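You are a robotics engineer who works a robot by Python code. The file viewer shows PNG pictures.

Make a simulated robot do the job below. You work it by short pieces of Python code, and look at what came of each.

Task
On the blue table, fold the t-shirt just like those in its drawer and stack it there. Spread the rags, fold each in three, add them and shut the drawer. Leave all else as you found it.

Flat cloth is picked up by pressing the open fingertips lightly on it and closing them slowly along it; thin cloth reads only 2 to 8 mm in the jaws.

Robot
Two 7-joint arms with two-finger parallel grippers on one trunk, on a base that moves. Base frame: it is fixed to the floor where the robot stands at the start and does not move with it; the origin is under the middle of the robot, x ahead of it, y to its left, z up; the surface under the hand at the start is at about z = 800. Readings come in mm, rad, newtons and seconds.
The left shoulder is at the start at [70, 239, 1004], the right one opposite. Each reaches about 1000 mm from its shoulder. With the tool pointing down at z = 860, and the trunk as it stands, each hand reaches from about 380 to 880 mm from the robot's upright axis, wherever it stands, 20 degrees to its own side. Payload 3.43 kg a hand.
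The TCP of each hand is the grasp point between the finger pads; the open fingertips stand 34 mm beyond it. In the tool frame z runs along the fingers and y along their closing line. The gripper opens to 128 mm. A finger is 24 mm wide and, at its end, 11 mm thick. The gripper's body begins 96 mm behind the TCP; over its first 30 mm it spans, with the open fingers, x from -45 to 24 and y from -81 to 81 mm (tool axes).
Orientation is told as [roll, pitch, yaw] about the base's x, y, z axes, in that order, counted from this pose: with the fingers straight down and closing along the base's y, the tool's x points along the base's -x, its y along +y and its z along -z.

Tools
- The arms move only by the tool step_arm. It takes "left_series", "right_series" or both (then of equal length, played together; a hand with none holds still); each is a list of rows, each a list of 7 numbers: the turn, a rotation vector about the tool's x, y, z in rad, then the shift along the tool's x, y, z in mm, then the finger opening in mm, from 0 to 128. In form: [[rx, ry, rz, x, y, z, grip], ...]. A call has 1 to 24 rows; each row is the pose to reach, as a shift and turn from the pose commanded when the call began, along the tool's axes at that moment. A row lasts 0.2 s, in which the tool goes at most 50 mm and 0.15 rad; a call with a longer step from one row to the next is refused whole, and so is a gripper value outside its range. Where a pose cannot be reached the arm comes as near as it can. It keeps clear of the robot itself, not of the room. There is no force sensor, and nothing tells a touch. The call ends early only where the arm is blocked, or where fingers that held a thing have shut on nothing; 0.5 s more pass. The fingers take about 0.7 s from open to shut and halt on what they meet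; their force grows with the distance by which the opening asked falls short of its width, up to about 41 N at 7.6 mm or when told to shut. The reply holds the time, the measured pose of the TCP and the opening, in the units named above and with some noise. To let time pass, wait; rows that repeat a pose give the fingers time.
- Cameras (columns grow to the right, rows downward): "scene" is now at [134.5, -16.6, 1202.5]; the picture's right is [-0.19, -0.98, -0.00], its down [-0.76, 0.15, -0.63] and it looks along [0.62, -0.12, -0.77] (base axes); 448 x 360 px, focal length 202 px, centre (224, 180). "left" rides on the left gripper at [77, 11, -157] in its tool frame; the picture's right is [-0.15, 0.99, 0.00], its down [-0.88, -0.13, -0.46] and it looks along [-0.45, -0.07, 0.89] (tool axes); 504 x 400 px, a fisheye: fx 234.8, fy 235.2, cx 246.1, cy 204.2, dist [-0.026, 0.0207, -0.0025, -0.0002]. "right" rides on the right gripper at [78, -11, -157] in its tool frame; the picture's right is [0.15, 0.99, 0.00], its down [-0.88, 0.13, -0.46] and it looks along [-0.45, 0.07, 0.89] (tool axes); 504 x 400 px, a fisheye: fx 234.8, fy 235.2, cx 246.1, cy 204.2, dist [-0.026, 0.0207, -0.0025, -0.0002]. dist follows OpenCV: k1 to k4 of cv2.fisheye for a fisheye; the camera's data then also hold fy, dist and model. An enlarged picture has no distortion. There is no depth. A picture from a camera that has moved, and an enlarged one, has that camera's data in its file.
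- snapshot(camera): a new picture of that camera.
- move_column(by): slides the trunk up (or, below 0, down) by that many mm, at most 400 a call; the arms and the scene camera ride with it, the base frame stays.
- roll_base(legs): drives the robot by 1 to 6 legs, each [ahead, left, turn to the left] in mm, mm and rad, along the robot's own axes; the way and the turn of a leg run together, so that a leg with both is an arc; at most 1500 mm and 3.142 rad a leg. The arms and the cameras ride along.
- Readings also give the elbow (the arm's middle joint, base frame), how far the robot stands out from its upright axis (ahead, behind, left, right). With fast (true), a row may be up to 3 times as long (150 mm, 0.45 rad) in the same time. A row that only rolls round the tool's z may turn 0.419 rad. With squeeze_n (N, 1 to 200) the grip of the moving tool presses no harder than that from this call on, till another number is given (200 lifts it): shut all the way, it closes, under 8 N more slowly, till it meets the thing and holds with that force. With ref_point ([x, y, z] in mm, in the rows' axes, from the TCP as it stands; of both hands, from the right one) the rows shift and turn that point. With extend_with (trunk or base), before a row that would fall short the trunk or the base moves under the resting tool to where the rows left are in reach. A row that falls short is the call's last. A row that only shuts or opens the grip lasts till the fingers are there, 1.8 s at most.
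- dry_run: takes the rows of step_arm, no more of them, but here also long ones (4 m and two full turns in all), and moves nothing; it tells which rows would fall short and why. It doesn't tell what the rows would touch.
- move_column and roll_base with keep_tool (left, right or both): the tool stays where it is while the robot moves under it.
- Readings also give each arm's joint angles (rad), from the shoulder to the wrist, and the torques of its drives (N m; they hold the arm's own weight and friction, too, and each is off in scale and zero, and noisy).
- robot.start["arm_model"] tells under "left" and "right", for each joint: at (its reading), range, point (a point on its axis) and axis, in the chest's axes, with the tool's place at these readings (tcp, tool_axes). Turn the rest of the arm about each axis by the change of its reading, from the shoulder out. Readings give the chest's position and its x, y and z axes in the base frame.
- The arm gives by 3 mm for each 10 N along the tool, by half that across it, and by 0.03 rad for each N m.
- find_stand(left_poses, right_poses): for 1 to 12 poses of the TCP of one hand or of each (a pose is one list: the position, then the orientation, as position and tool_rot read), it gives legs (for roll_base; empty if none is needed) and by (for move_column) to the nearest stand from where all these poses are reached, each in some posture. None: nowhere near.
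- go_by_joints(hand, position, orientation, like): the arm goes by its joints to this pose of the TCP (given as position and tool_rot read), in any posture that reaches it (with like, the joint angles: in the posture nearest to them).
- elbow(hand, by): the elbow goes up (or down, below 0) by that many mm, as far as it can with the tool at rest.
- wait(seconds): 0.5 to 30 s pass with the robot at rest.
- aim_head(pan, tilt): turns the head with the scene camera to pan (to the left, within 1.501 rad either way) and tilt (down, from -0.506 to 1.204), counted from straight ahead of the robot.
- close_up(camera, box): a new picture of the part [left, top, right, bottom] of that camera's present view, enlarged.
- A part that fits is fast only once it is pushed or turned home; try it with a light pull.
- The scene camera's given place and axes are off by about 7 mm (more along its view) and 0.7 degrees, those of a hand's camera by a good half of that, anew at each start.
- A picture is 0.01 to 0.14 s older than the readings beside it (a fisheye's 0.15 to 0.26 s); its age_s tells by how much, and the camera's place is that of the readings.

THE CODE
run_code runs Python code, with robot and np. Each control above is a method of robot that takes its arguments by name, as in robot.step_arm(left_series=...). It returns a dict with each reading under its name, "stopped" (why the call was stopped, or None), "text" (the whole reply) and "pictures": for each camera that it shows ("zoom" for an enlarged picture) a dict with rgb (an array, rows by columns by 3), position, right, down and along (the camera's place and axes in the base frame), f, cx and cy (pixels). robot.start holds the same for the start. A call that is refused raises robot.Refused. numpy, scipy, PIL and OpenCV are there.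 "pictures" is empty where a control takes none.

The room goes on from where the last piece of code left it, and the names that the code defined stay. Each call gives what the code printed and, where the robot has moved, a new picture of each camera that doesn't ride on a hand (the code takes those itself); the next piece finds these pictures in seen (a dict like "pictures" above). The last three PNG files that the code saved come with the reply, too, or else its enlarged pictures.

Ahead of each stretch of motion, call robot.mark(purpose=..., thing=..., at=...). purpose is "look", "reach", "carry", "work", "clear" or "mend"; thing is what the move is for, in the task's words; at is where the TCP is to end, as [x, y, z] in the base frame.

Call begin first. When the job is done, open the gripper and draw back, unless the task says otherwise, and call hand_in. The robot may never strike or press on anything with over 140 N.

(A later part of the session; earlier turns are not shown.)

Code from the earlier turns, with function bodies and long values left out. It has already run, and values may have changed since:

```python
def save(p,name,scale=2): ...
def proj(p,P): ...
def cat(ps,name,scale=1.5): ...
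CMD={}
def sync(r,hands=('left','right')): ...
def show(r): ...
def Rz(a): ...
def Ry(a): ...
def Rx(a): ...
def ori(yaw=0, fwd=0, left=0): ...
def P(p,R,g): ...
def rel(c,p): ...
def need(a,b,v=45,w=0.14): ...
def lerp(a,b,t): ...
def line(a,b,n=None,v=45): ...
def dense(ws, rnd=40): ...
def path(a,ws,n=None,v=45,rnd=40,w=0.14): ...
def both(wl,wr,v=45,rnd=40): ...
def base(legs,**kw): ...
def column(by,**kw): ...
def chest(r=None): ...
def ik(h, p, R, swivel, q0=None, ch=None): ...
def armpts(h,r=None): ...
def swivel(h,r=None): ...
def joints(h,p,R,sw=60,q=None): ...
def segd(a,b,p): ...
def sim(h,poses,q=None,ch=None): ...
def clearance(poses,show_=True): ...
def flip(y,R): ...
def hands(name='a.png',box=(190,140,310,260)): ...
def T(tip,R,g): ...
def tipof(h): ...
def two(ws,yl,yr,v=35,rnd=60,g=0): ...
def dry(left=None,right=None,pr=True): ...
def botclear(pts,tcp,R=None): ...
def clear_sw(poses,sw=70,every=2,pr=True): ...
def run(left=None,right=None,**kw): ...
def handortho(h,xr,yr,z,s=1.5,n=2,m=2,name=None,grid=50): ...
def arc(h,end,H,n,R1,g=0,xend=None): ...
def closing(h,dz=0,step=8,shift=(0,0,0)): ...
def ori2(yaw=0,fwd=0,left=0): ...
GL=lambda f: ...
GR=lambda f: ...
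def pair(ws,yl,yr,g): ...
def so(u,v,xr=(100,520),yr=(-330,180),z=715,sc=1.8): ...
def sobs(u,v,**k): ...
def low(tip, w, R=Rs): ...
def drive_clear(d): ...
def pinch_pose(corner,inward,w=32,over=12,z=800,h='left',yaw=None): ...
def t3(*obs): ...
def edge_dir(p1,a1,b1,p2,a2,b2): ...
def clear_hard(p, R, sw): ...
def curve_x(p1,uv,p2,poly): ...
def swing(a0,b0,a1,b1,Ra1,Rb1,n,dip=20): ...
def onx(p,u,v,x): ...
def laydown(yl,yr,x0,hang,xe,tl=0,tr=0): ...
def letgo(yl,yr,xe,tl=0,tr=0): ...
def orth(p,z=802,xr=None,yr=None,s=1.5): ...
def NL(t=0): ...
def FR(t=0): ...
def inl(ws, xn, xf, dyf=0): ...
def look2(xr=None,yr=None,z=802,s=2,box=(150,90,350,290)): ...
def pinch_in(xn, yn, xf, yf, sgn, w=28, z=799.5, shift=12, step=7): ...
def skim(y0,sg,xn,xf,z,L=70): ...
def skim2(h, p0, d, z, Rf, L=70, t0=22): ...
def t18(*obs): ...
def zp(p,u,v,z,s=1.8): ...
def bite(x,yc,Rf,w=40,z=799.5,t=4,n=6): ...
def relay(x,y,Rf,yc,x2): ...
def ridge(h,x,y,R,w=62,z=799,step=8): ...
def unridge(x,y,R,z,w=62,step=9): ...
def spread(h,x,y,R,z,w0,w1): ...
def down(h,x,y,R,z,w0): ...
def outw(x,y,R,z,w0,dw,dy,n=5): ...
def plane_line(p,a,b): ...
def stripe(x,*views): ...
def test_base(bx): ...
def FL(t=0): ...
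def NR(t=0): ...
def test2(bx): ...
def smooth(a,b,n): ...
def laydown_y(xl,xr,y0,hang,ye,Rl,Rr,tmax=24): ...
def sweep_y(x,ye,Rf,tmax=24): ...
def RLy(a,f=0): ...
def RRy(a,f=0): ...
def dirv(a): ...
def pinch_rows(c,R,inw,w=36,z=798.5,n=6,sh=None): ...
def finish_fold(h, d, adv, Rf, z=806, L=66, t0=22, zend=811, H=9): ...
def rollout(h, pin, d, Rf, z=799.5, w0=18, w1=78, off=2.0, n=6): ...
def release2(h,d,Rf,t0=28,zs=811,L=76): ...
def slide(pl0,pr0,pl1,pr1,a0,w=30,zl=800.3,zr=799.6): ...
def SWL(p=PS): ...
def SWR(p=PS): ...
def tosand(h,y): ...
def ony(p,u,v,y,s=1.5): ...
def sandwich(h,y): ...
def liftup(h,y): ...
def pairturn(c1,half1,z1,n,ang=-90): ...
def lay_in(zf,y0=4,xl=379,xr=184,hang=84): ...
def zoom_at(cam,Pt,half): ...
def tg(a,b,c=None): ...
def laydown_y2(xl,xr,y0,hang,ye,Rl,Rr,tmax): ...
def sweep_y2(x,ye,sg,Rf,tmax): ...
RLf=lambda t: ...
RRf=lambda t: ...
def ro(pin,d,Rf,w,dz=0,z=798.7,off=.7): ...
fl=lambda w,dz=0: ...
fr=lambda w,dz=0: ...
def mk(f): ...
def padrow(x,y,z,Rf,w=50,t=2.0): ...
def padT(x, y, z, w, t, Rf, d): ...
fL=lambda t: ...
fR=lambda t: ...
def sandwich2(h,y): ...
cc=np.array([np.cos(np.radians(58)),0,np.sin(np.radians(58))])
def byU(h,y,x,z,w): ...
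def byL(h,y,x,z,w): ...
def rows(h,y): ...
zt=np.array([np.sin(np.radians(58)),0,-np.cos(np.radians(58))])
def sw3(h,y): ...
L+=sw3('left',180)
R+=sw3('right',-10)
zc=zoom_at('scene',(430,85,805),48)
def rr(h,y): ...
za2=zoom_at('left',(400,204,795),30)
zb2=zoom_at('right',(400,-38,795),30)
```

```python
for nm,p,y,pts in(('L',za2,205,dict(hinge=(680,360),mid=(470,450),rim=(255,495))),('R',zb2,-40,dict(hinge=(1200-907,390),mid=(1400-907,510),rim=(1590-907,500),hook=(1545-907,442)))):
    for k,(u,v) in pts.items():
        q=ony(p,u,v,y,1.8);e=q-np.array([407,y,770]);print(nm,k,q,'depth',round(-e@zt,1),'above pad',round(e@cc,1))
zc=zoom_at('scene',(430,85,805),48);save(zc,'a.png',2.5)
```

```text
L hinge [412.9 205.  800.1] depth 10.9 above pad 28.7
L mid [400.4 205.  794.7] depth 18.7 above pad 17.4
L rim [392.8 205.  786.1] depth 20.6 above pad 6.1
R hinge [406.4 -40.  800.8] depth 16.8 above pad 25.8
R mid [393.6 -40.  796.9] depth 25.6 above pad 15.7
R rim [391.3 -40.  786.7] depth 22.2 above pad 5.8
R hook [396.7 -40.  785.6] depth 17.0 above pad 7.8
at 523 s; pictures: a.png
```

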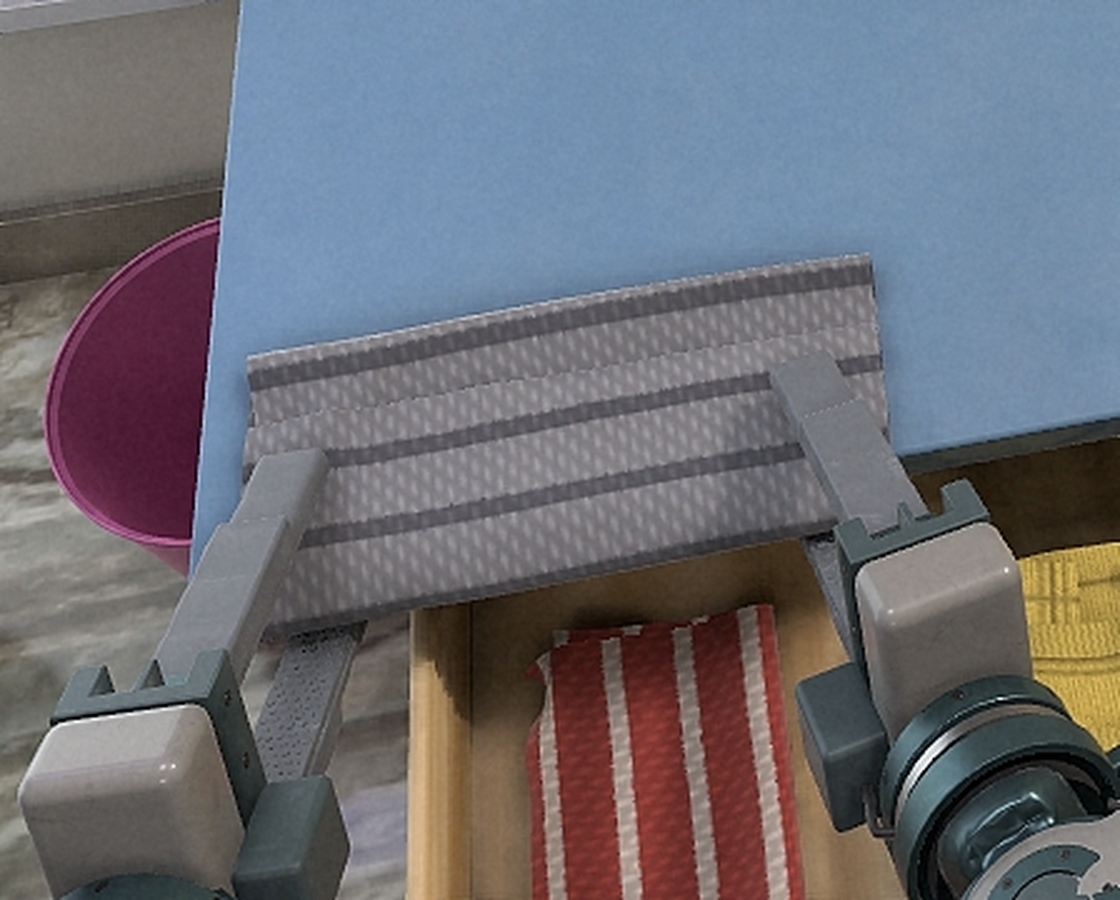

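```python
def rr(h,y): return [byL(h,y,*p) for p in [(406,775,52),(401.5,782,44),(398.5,790,34),(398,798,22),(398,804,10),(398,807,0),(398,807,0)]]
r=run(rr('left',180),rr('right',-10))
za2=zoom_at('left',(398,200,810),28);zb2=zoom_at('right',(398,-34,810),28);cat([za2,zb2],'h.png',1.8)
```

```text
t 525.2 stopped None base [-11.2, -23.9, -0.006] chest z 1329.2
  left [368.5, 182.8, 824.5] [1.014, -0.051, -1.646] w 3.1 elb [255.0, 504.0, 1076.0] q [0.71, 0.79, -2.13, 2.26, -0.7, -1.59, 0.41] dev [-0.8, -0.2, -0.4]
  right [369.3, -17.6, 824.9] [-1.024, -0.122, 1.766] w 4.3 elb [295.0, -384.0, 994.0] q [0.65, 0.36, -2.0, 2.11, -0.57, -1.67, 0.26] dev [-0.6, 0.0, 0.3]
  swivel 76 119 bottle 141
at 525 s; pictures: scene, h.png
```

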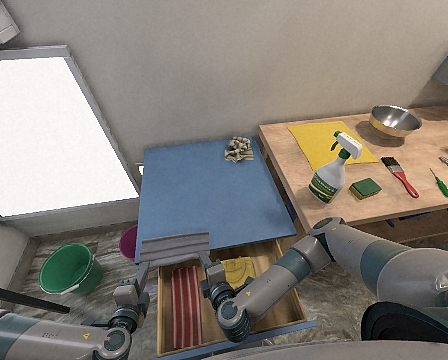

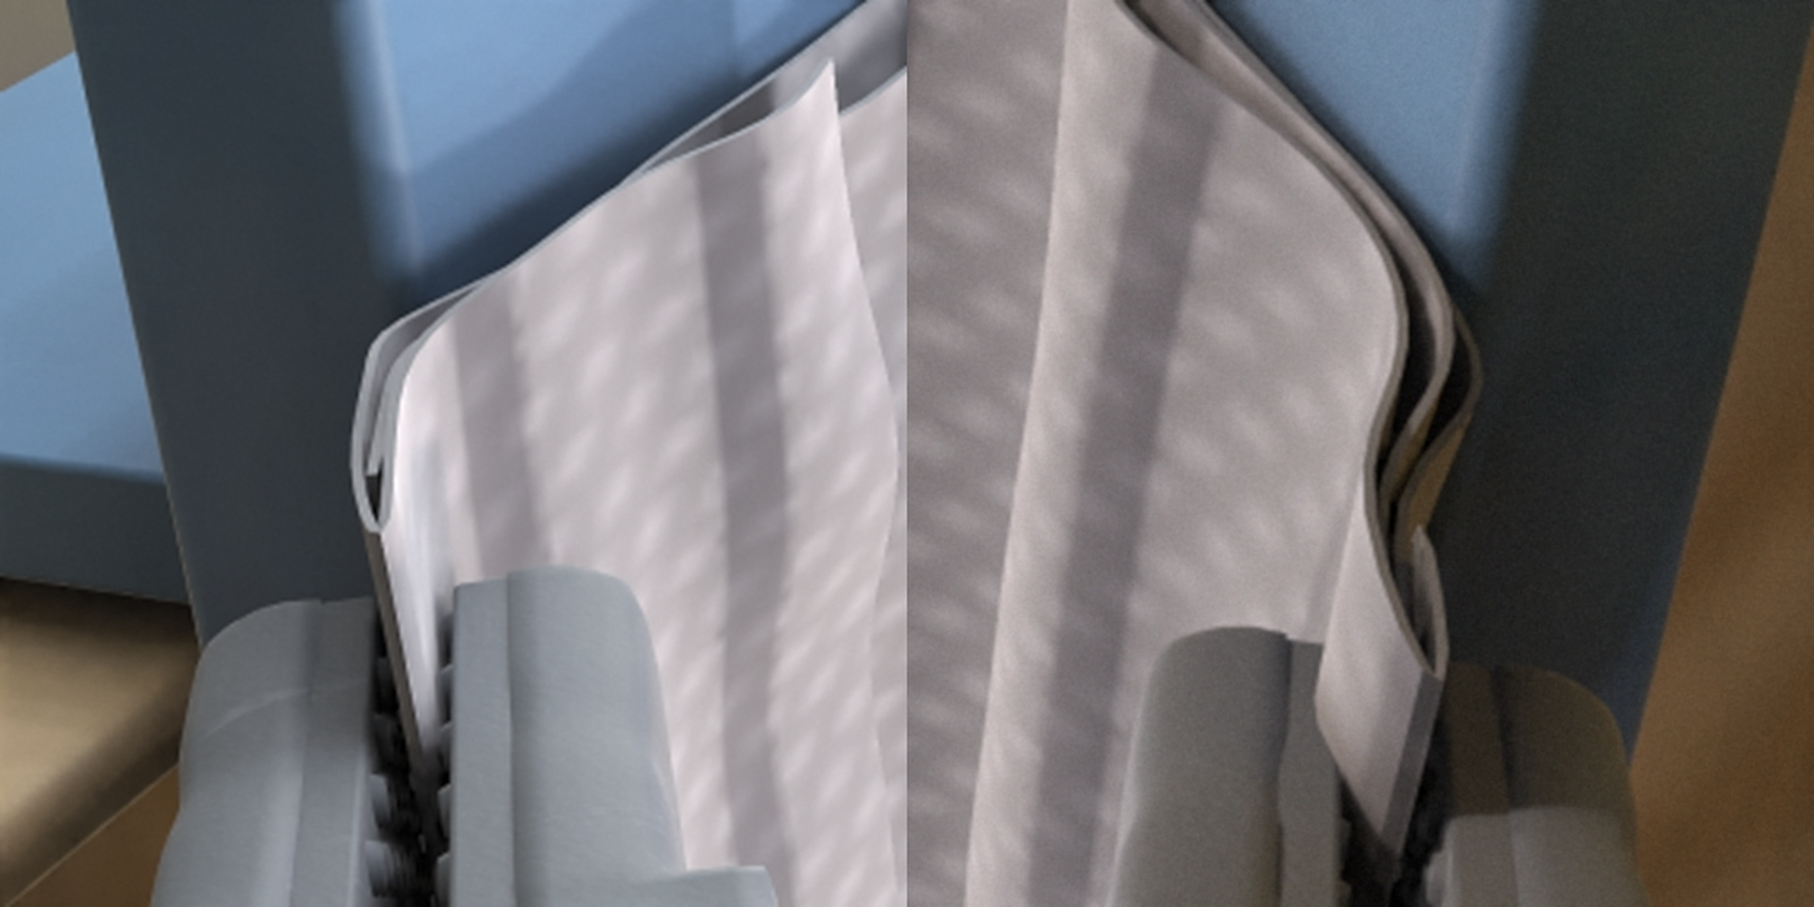

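```python
robot.mark(purpose='carry',thing='folded grey rag (into the drawer)',at=[277,8,896])
def liftup2(h,y):
    f=SWL if h=='left' else SWR
    return [T([402,y,822],f(52),0),T([428,y,870],f(28),0),T([426,y,916],f(0),0)]
S=both(liftup2('left',180),liftup2('right',-10),v=30,rnd=25)
r=run(**S,quiet=True)
za,zb=hands('h.png',(130,90,360,300))
zc=zoom_at('scene',(420,85,860),56);save(zc,'a.png',2.5);show(r)
```

```text
t 527.4 stopped None base [-11.3, -23.9, -0.006] chest z 1328.9
  left [425.6, 180.6, 950.2] [0.003, -0.004, -1.573] w 3.1 elb [369.0, 507.0, 1260.0] q [1.37, 0.81, -1.79, 2.27, 1.22, -1.39, -0.06] dev [-0.4, 0.6, 0.2]
  right [424.8, -10.1, 950.4] [-0.003, -0.004, 1.574] w 4.3 elb [431.0, -346.0, 1135.0] q [1.08, 0.28, -1.44, 2.05, 1.13, -1.77, 0.12] dev [-1.2, -0.1, 0.4]
at 528 s; pictures: scene, h.png, a.png
```

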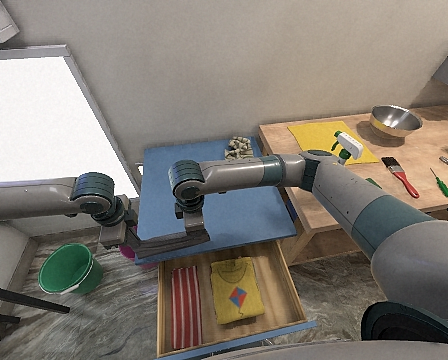

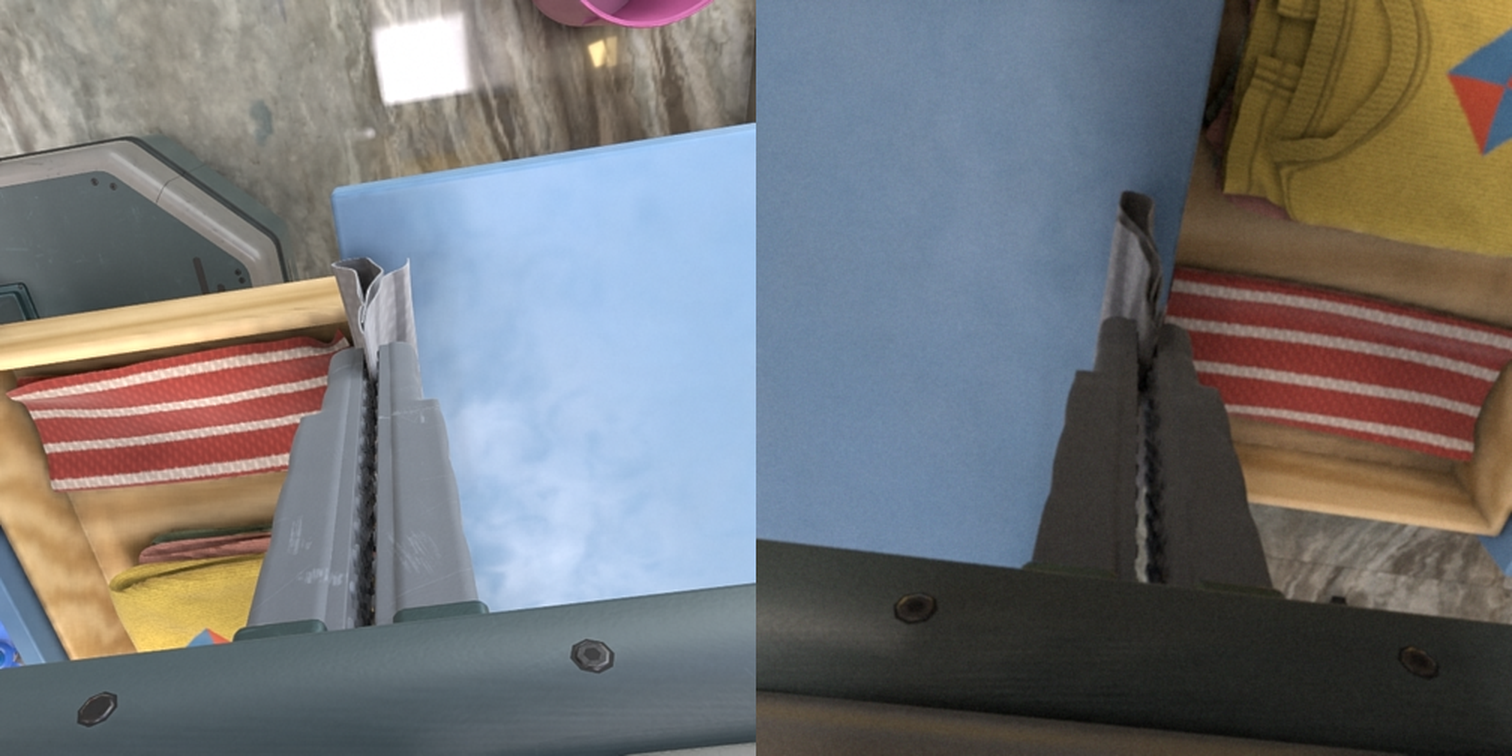

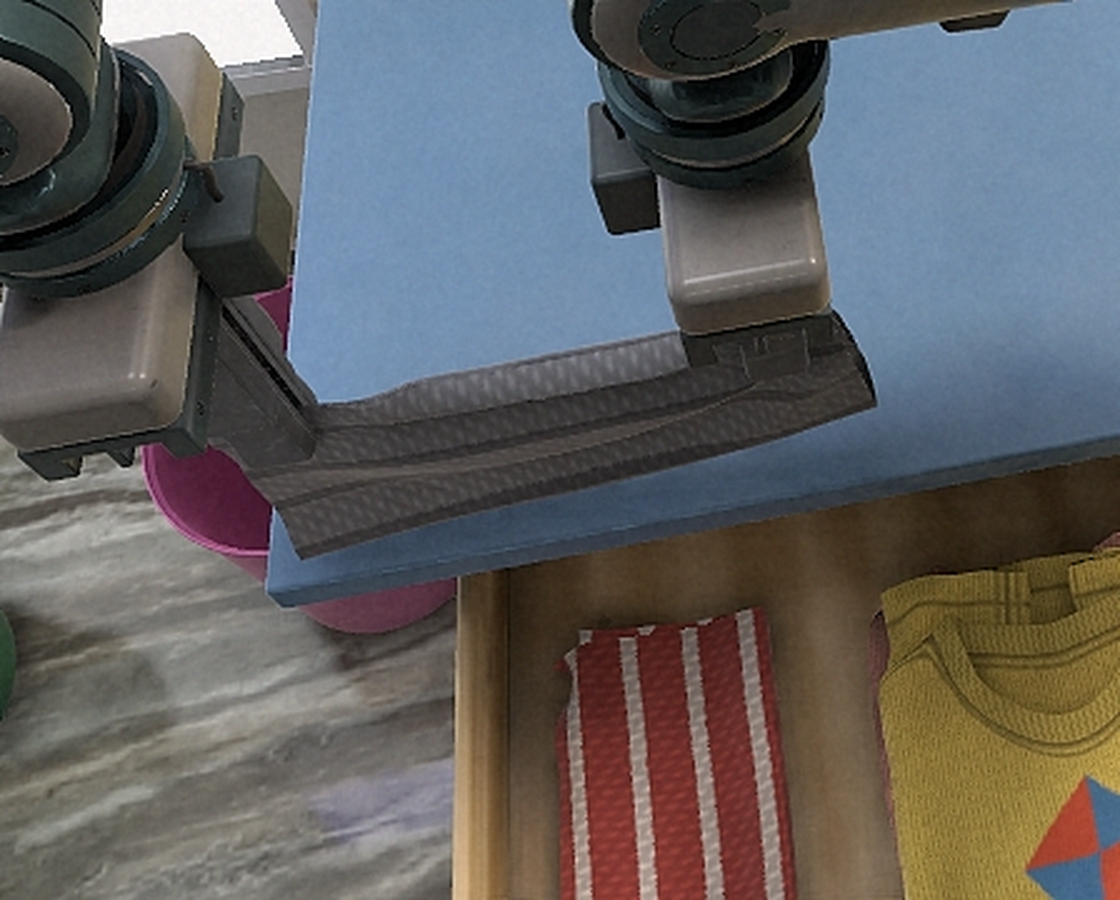

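```python
L,R=pairturn((280,16),96,868,15)
print(swivel('right'))
for sw in(75,90,105,120): clear_sw(R,sw,2)
print(dry(L,R))
print(tipof('left'),L[-1][0],R[-1][0])
```

```text
110.42020278012764
bottle clearance at swivel 75 [173, 174, 183, 204, 237, 270, 292, 301, 301]
bottle clearance at swivel 90 [116, 116, 125, 147, 180, 213, 236, 245, 245]
bottle clearance at swivel 105 [96, 97, 107, 128, 153, 179, 196, 203, 203]
bottle clearance at swivel 120 [104, 103, 107, 121, 142, 163, 178, 185, 185]
DRY every row is in reach
True
[426. 180. 916.] [376.  16. 902.] [184.  16. 902.]
at 528 s; pictures: scene
```

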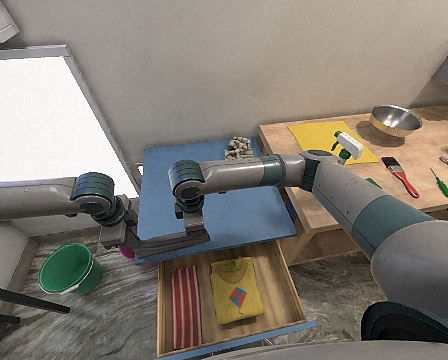

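```python
L,R=pairturn((281,16),96,868,15)
S=dict(left=L+line(L[-1],T([377,14,800],FL(0),0),n=3),right=R+line(R[-1],T([185,14,800],NR(0),0),n=3))
r=run(**S)
za,zb=hands('h.png',(110,70,380,320))
zc=zoom_at('scene',(280,50,720),70);save(zc,'a.png',2.5)
```

```text
t 532.0 stopped None base [-11.2, -23.9, -0.006] chest z 1330.1
  left [376.0, 13.8, 834.6] [0.0, -0.002, 3.14] w 3.1 elb [454.0, 317.0, 1196.0] q [1.28, 0.3, -2.04, 2.06, 1.03, -1.25, -1.22] dev [-1.0, -0.2, 0.6]
  right [184.1, 13.6, 834.4] [-0.002, -0.002, 0.005] w 4.0 elb [396.0, -246.0, 1067.0] q [0.94, 0.04, -2.02, 2.25, 0.8, -1.66, 2.33] dev [-0.9, -0.4, 0.4]
  swivel 81 108 bottle 179
at 533 s; pictures: scene, h.png, a.png
```

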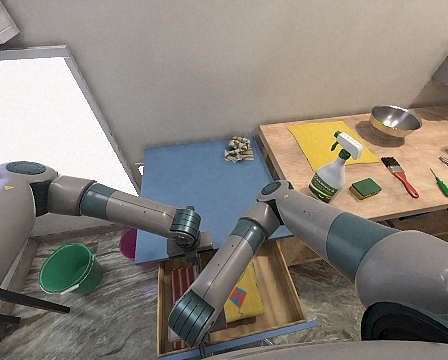

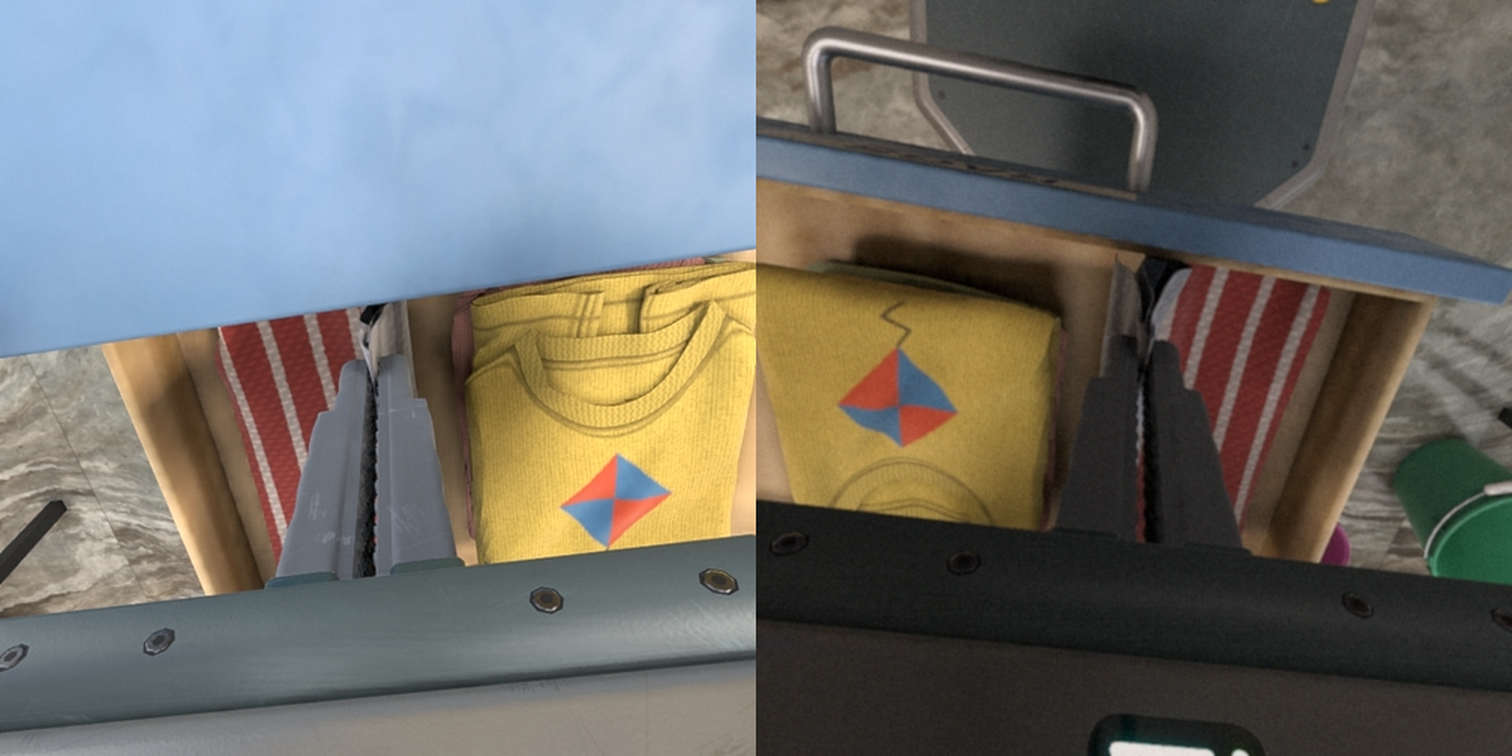

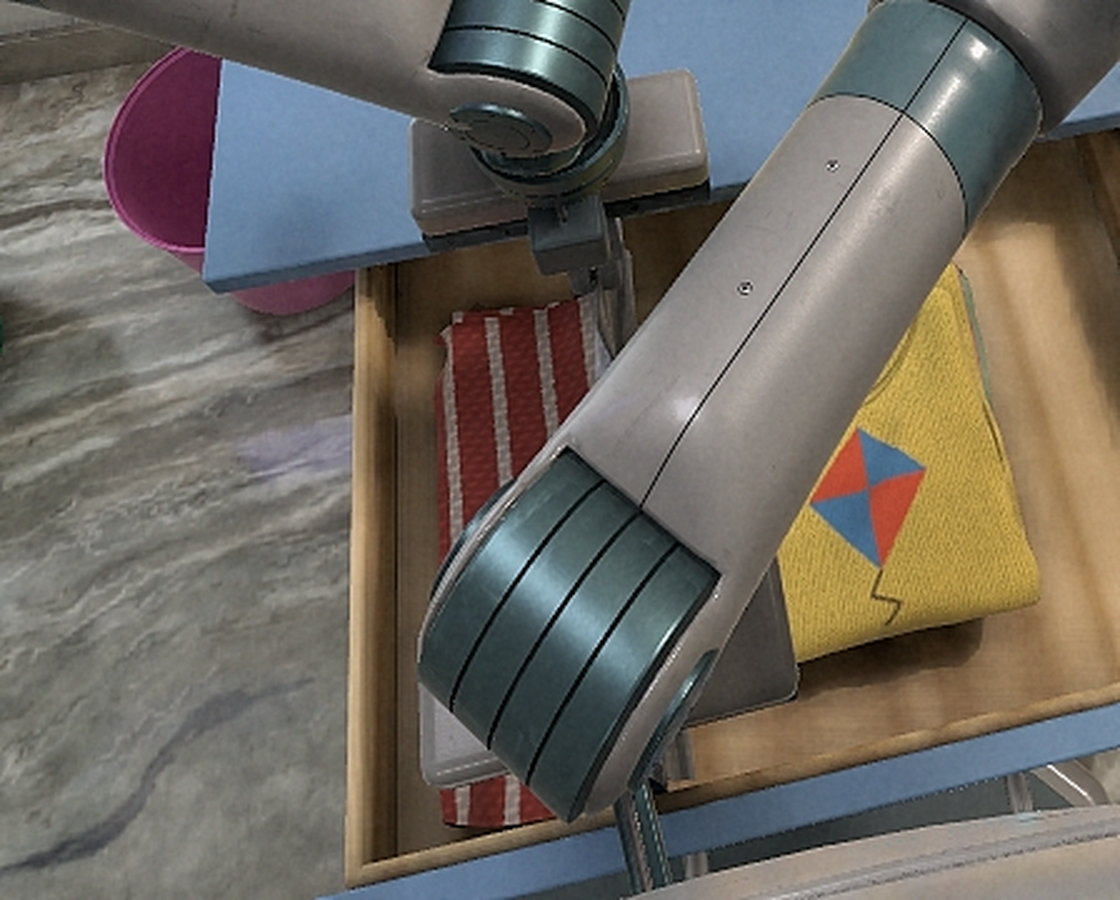

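```python
def lay_in2(zf,y0,ye,xl,xr,hang):
    ws=[(y0,zf+hang+6,0),(y0+14,zf+hang-20,-2),((y0+ye)/2+6,zf+34,-6),(ye,zf+11,-8)]
    return both([T([xl,y,z],FL(t),0) for y,z,t in ws],[T([xr,y,z],NR(t),0) for y,z,t in ws],v=20,rnd=20)
S=lay_in2(687,24,103,377,185,92)
r=run(**S)
za,zb=hands('h.png',(130,100,360,300))
zc=zoom_at('scene',(280,50,720),70);save(zc,'a.png',2.5)
```

```text
t 534.7 stopped None base [-11.2, -23.9, -0.006] chest z 1329.1
  left [376.4, 107.8, 731.9] [0.143, -0.002, -3.142] w 3.1 elb [392.0, 422.0, 1153.0] q [1.13, 0.56, -2.14, 1.96, 0.79, -0.92, -1.4] dev [-0.6, 0.1, 0.2]
  right [184.1, 107.7, 731.9] [-0.14, -0.004, -0.002] w 4.0 elb [346.0, -148.0, 1032.0] q [0.81, -0.2, -2.07, 1.72, 0.86, -1.56, 2.16] dev [-0.9, -0.0, 0.2]
  swivel 73 112 bottle 285
at 535 s; pictures: scene, h.png, a.png
```

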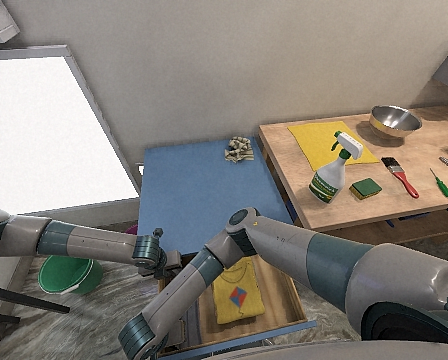

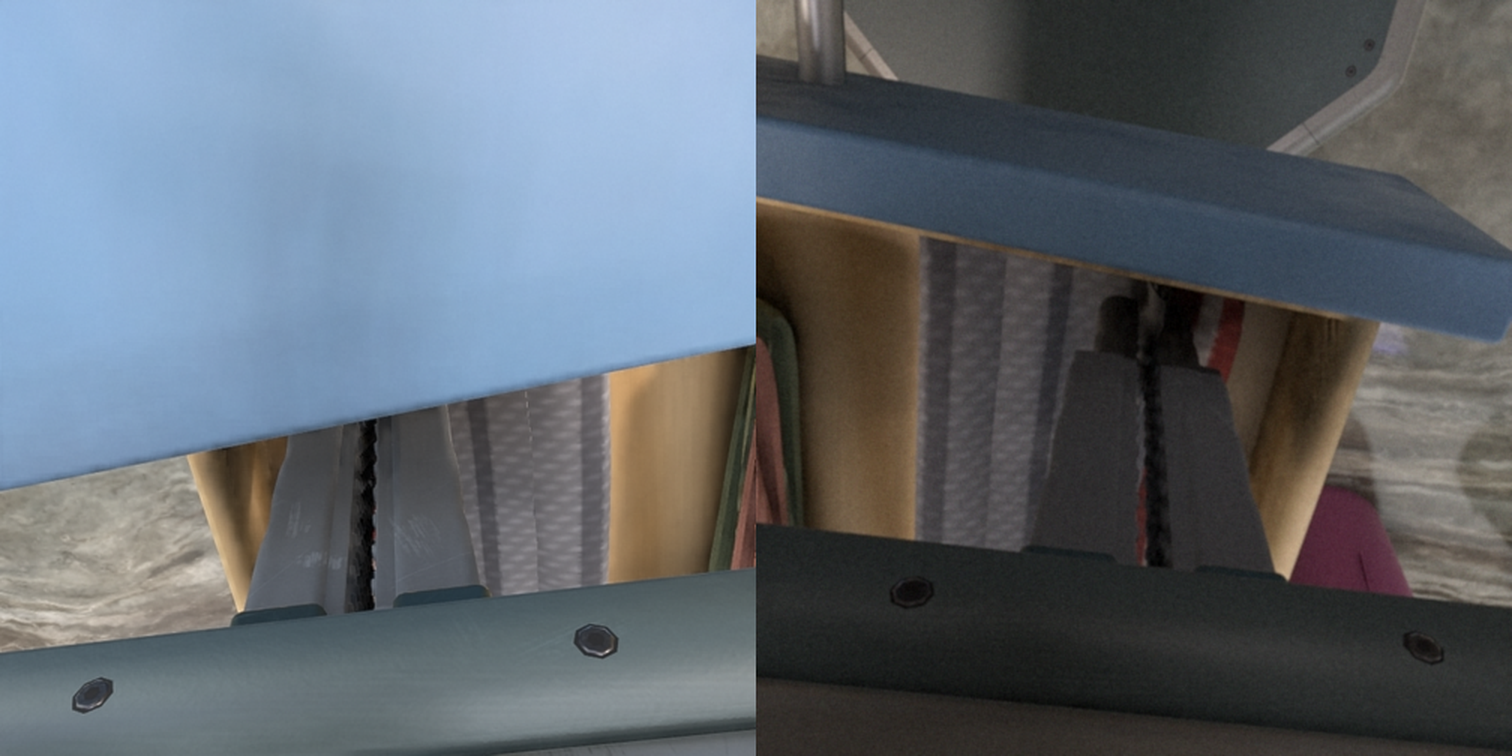

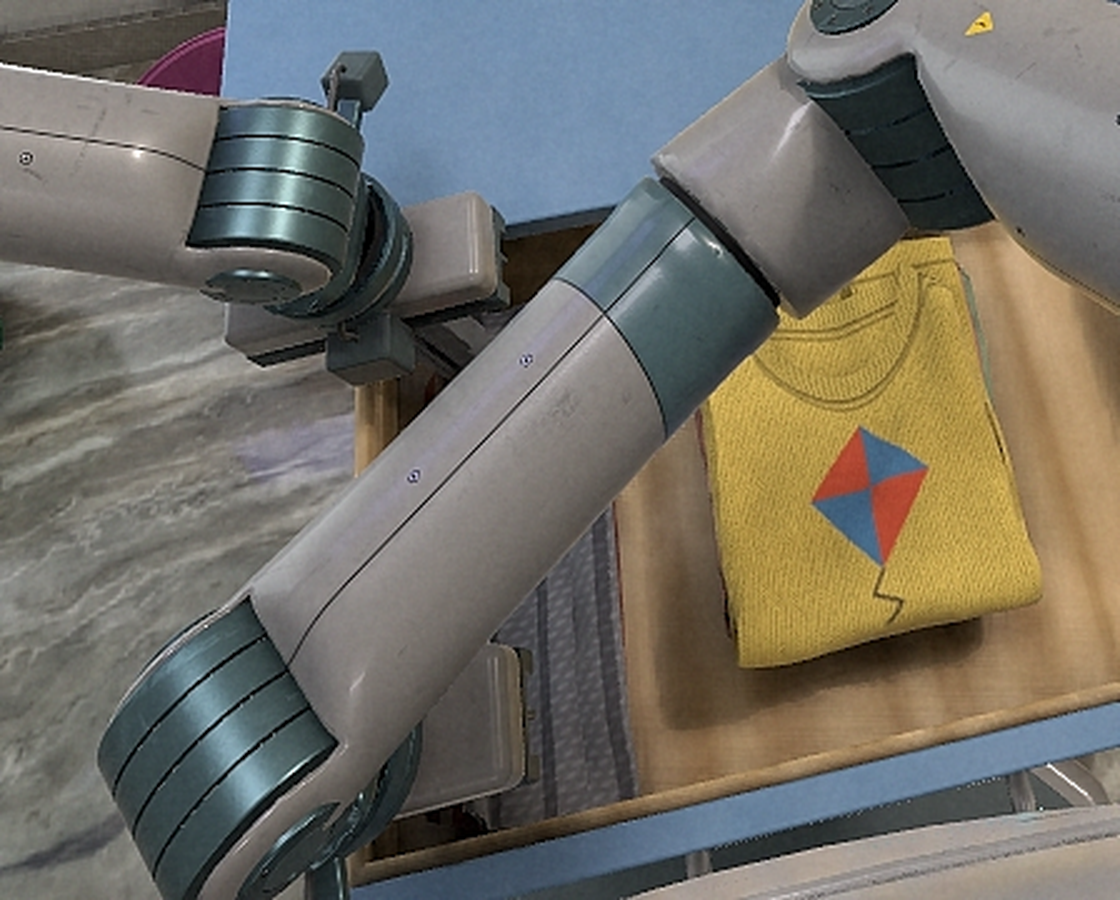

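```python
robot.mark(purpose='clear',thing='folded grey rag',at=[377,72,874])
rel_=[(102,699,-7,12),(103,700,-5,22),(110,700,-2,20),(116,702,0,18),(114,720,0,18),(100,760,0,20),(85,800,0,24),(72,840,0,28)]
r=run([T([377,y,z],FL(t),g) for y,z,t,g in rel_],[T([185,y,z],NR(t),g) for y,z,t,g in rel_])
za,zb=hands('h.png',(130,100,360,300))
zc=zoom_at('scene',(280,50,720),70);save(zc,'a.png',2.5)
```

```text
t 537.2 stopped None base [-11.3, -23.9, -0.006] chest z 1329.7
  left [376.1, 72.9, 874.4] [0.003, 0.0, -3.14] w 28.2 elb [445.0, 379.0, 1235.0] q [1.37, 0.45, -2.06, 2.21, 1.05, -1.24, -1.24] dev [-0.9, 0.9, 0.4]
  right [184.3, 71.5, 873.9] [0.0, -0.002, -0.002] w 28.2 elb [398.0, -186.0, 1079.0] q [0.96, -0.1, -1.92, 2.2, 0.92, -1.73, 2.35] dev [-0.7, -0.5, -0.1]
  swivel 77 111 bottle 235
at 537 s; pictures: scene, h.png, a.png
```

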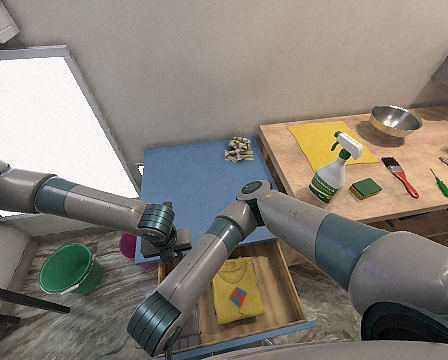

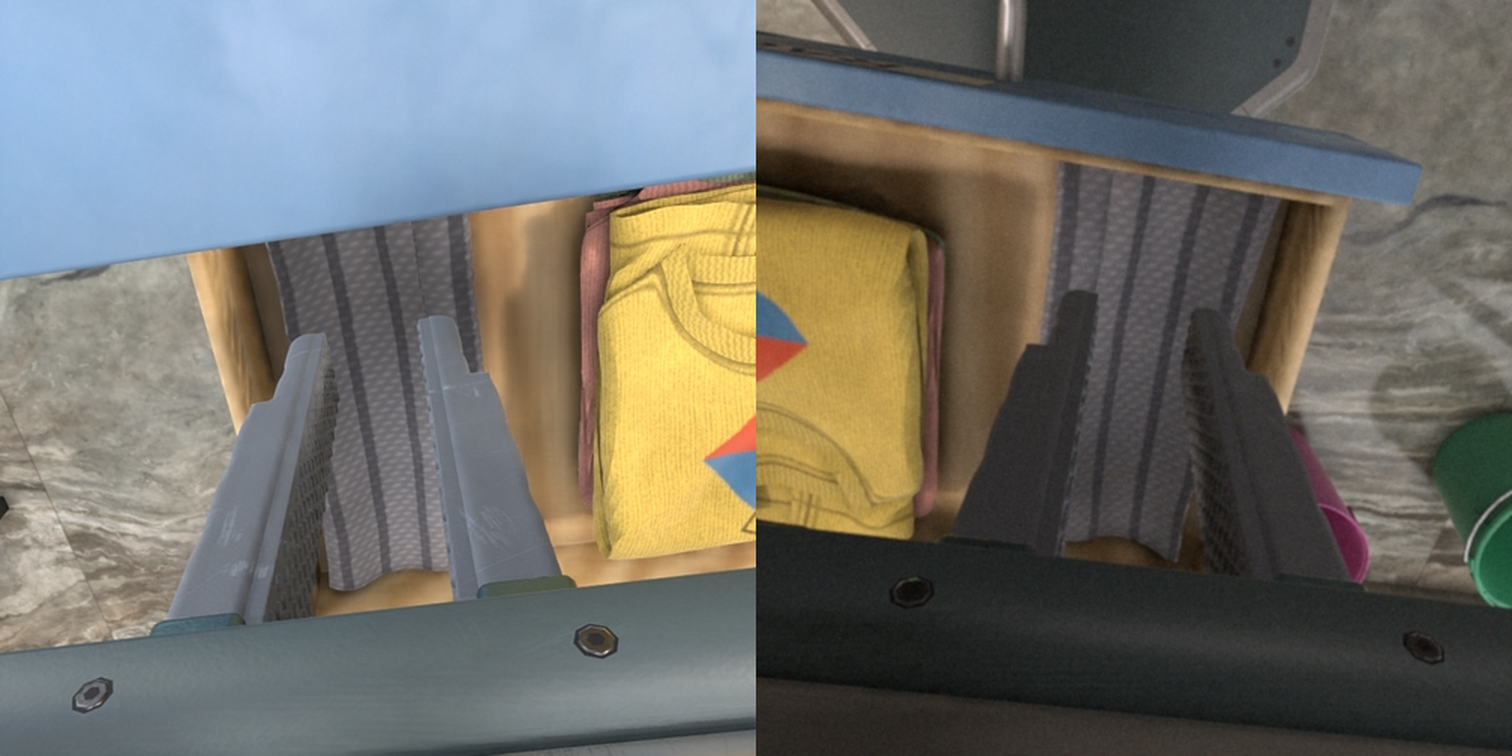

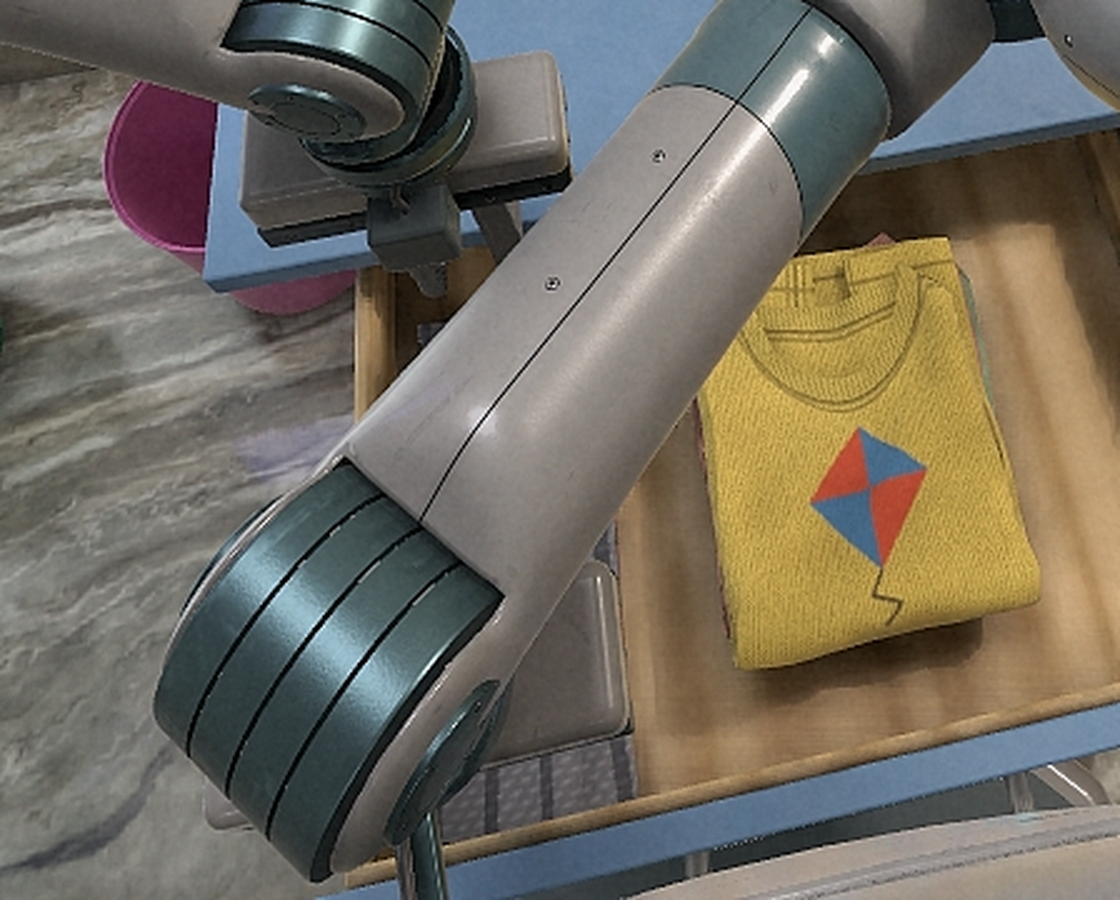

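```python
zg=zoom_at('scene',(900,-270,815),22);save(zg,'a.png',3)
for P_ in [(821,-333,802),(860,-202,815),(915,-202,815),(1000,-330,802),(900,-381,800),(900,-403,875)]: print(P_,(proj(zg,P_)*3).round())
zl_=zoom_at('left',(900,-270,815),22);save(zl_,'h.png',2)
```

```text
(821, -333, 802) [1073.  810.]
(860, -202, 815) [420. 721.]
(915, -202, 815) [368. 547.]
(1000, -330, 802) [839. 274.]
(900, -381, 800) [1180.  538.]
(900, -403, 875) [1328.  252.]
at 537 s; pictures: a.png, h.png
```

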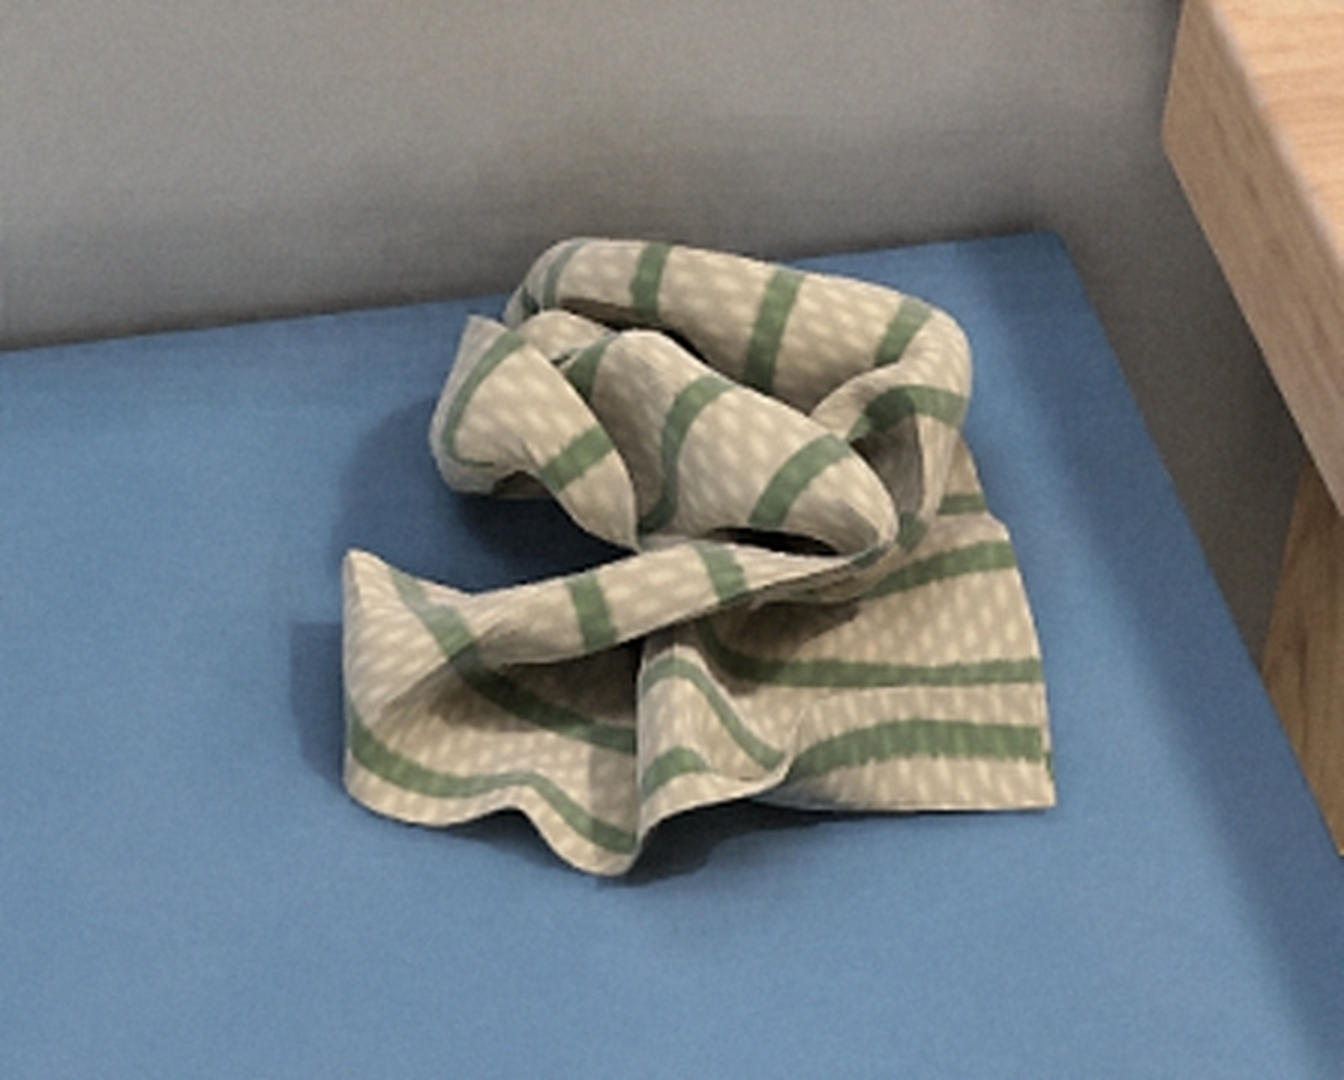

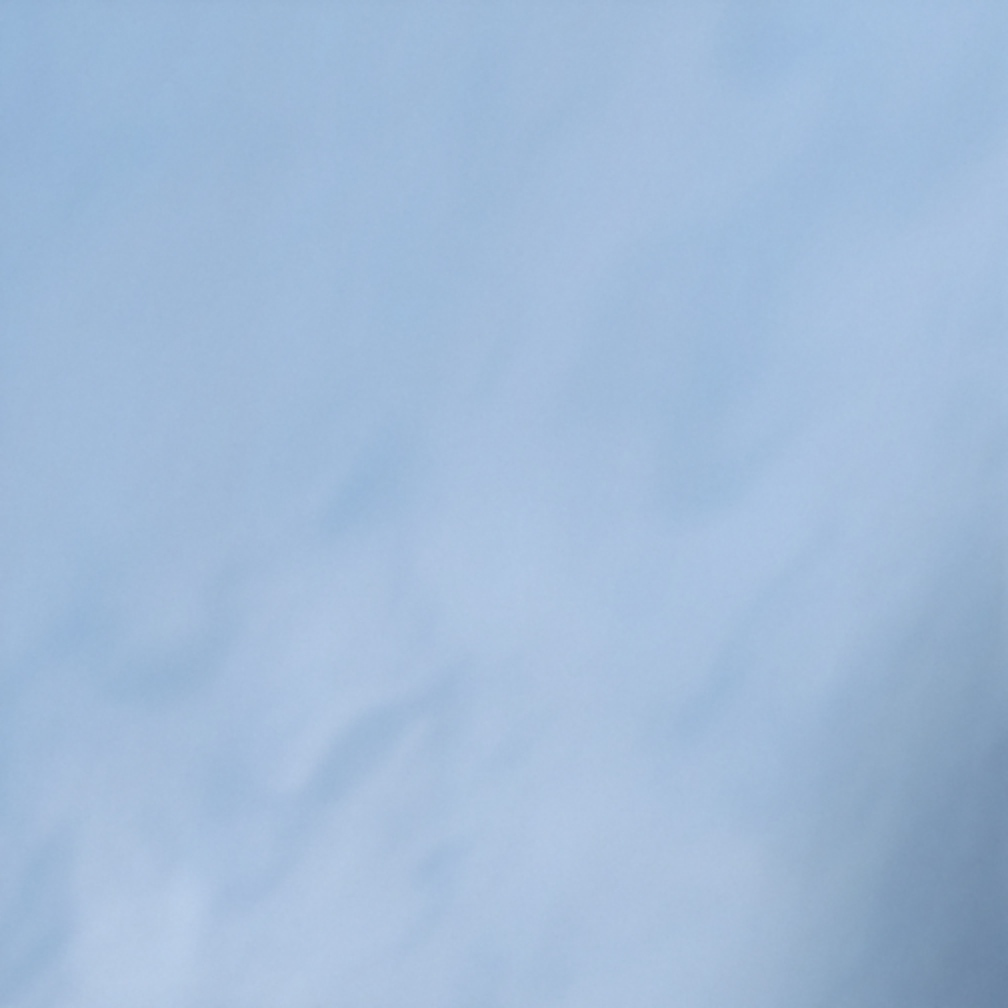

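```python
R=path(CMD['right'],[T([300,10,890],ori(30,4),36),T([540,-50,930],ori(75,16),44),T([780,-140,925],ori(110,28),50)],v=48,rnd=80)
L=path(CMD['left'],[T([400,170,900],ori(-150,0,-8),36),T([500,230,1010],ori(-100,0,-40),50)],n=len(R),rnd=60)
print(len(R))
for sw in(75,90,105,120): clear_sw(R,sw,2)
print(dry(L,R))
```

```text
15
bottle clearance at swivel 75 [309, 247, 199, 171, 153, 139, 126, 118, 118]
bottle clearance at swivel 90 [256, 193, 145, 114, 95, 82, 76, 77, 77]
bottle clearance at swivel 105 [218, 167, 129, 97, 73, 58, 54, 59, 59]
bottle clearance at swivel 120 [201, 156, 123, 103, 89, 82, 78, 76, 76]
DRY every row is in reach
True
at 537 s; pictures: scene
```

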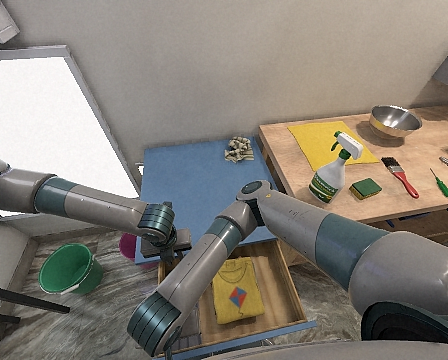

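```python
R=path(CMD['right'],[T([300,15,890],ori(45,3),36),T([540,-45,930],ori(112,16),44),T([790,-150,915],ori(175,32),44)],v=48,rnd=80,w=.148)
L=path(CMD['left'],[T([400,170,900],ori(-150,0,-8),36),T([480,220,1000],ori(-100,0,-45),50)],n=len(R),rnd=60)
print(len(R))
for sw in(75,90,105,120): clear_sw(R,sw,2)
robot.mark(purpose='reach',thing='green-striped rag (a corner)',at=[772,-150,944])
r=run(L,R)
zg=zoom_at('scene',(900,-250,815),26);zr=zoom_at('right',(890,-230,820),55);zl=zoom_at('left',(890,-240,820),34)
cat([zl,zr],'h.png',1.9);save(zg,'a.png',2.5)
```

```text
21
bottle clearance at swivel 75 [318, 272, 232, 202, 182, 166, 153, 141, 128, 116, 104, 104]
bottle clearance at swivel 90 [265, 219, 179, 148, 126, 109, 95, 85, 76, 69, 66, 66]
bottle clearance at swivel 105 [226, 188, 157, 133, 109, 90, 74, 63, 56, 52, 53, 53]
bottle clearance at swivel 120 [208, 175, 147, 127, 112, 99, 90, 84, 81, 79, 75, 75]
t 542.8 stopped None base [-11.2, -23.9, -0.006] chest z 1328.7
  left [479.6, 245.0, 1023.7] [0.174, -0.768, -1.817] w 51.1 elb [224.0, 614.0, 1294.0] q [1.4, 1.24, -1.74, 1.99, 2.12, -0.82, -1.36] dev [-0.4, 1.0, -0.3]
  right [771.2, -149.5, 944.6] [-0.056, 0.555, 3.037] w 43.4 elb [470.0, -378.0, 1330.0] q [1.62, 0.34, -2.19, 1.44, 1.03, -0.8, -1.57] dev [-0.8, 0.5, 0.8]
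  swivel 79 59 bottle 147
at 543 s; pictures: scene, h.png, a.png
```

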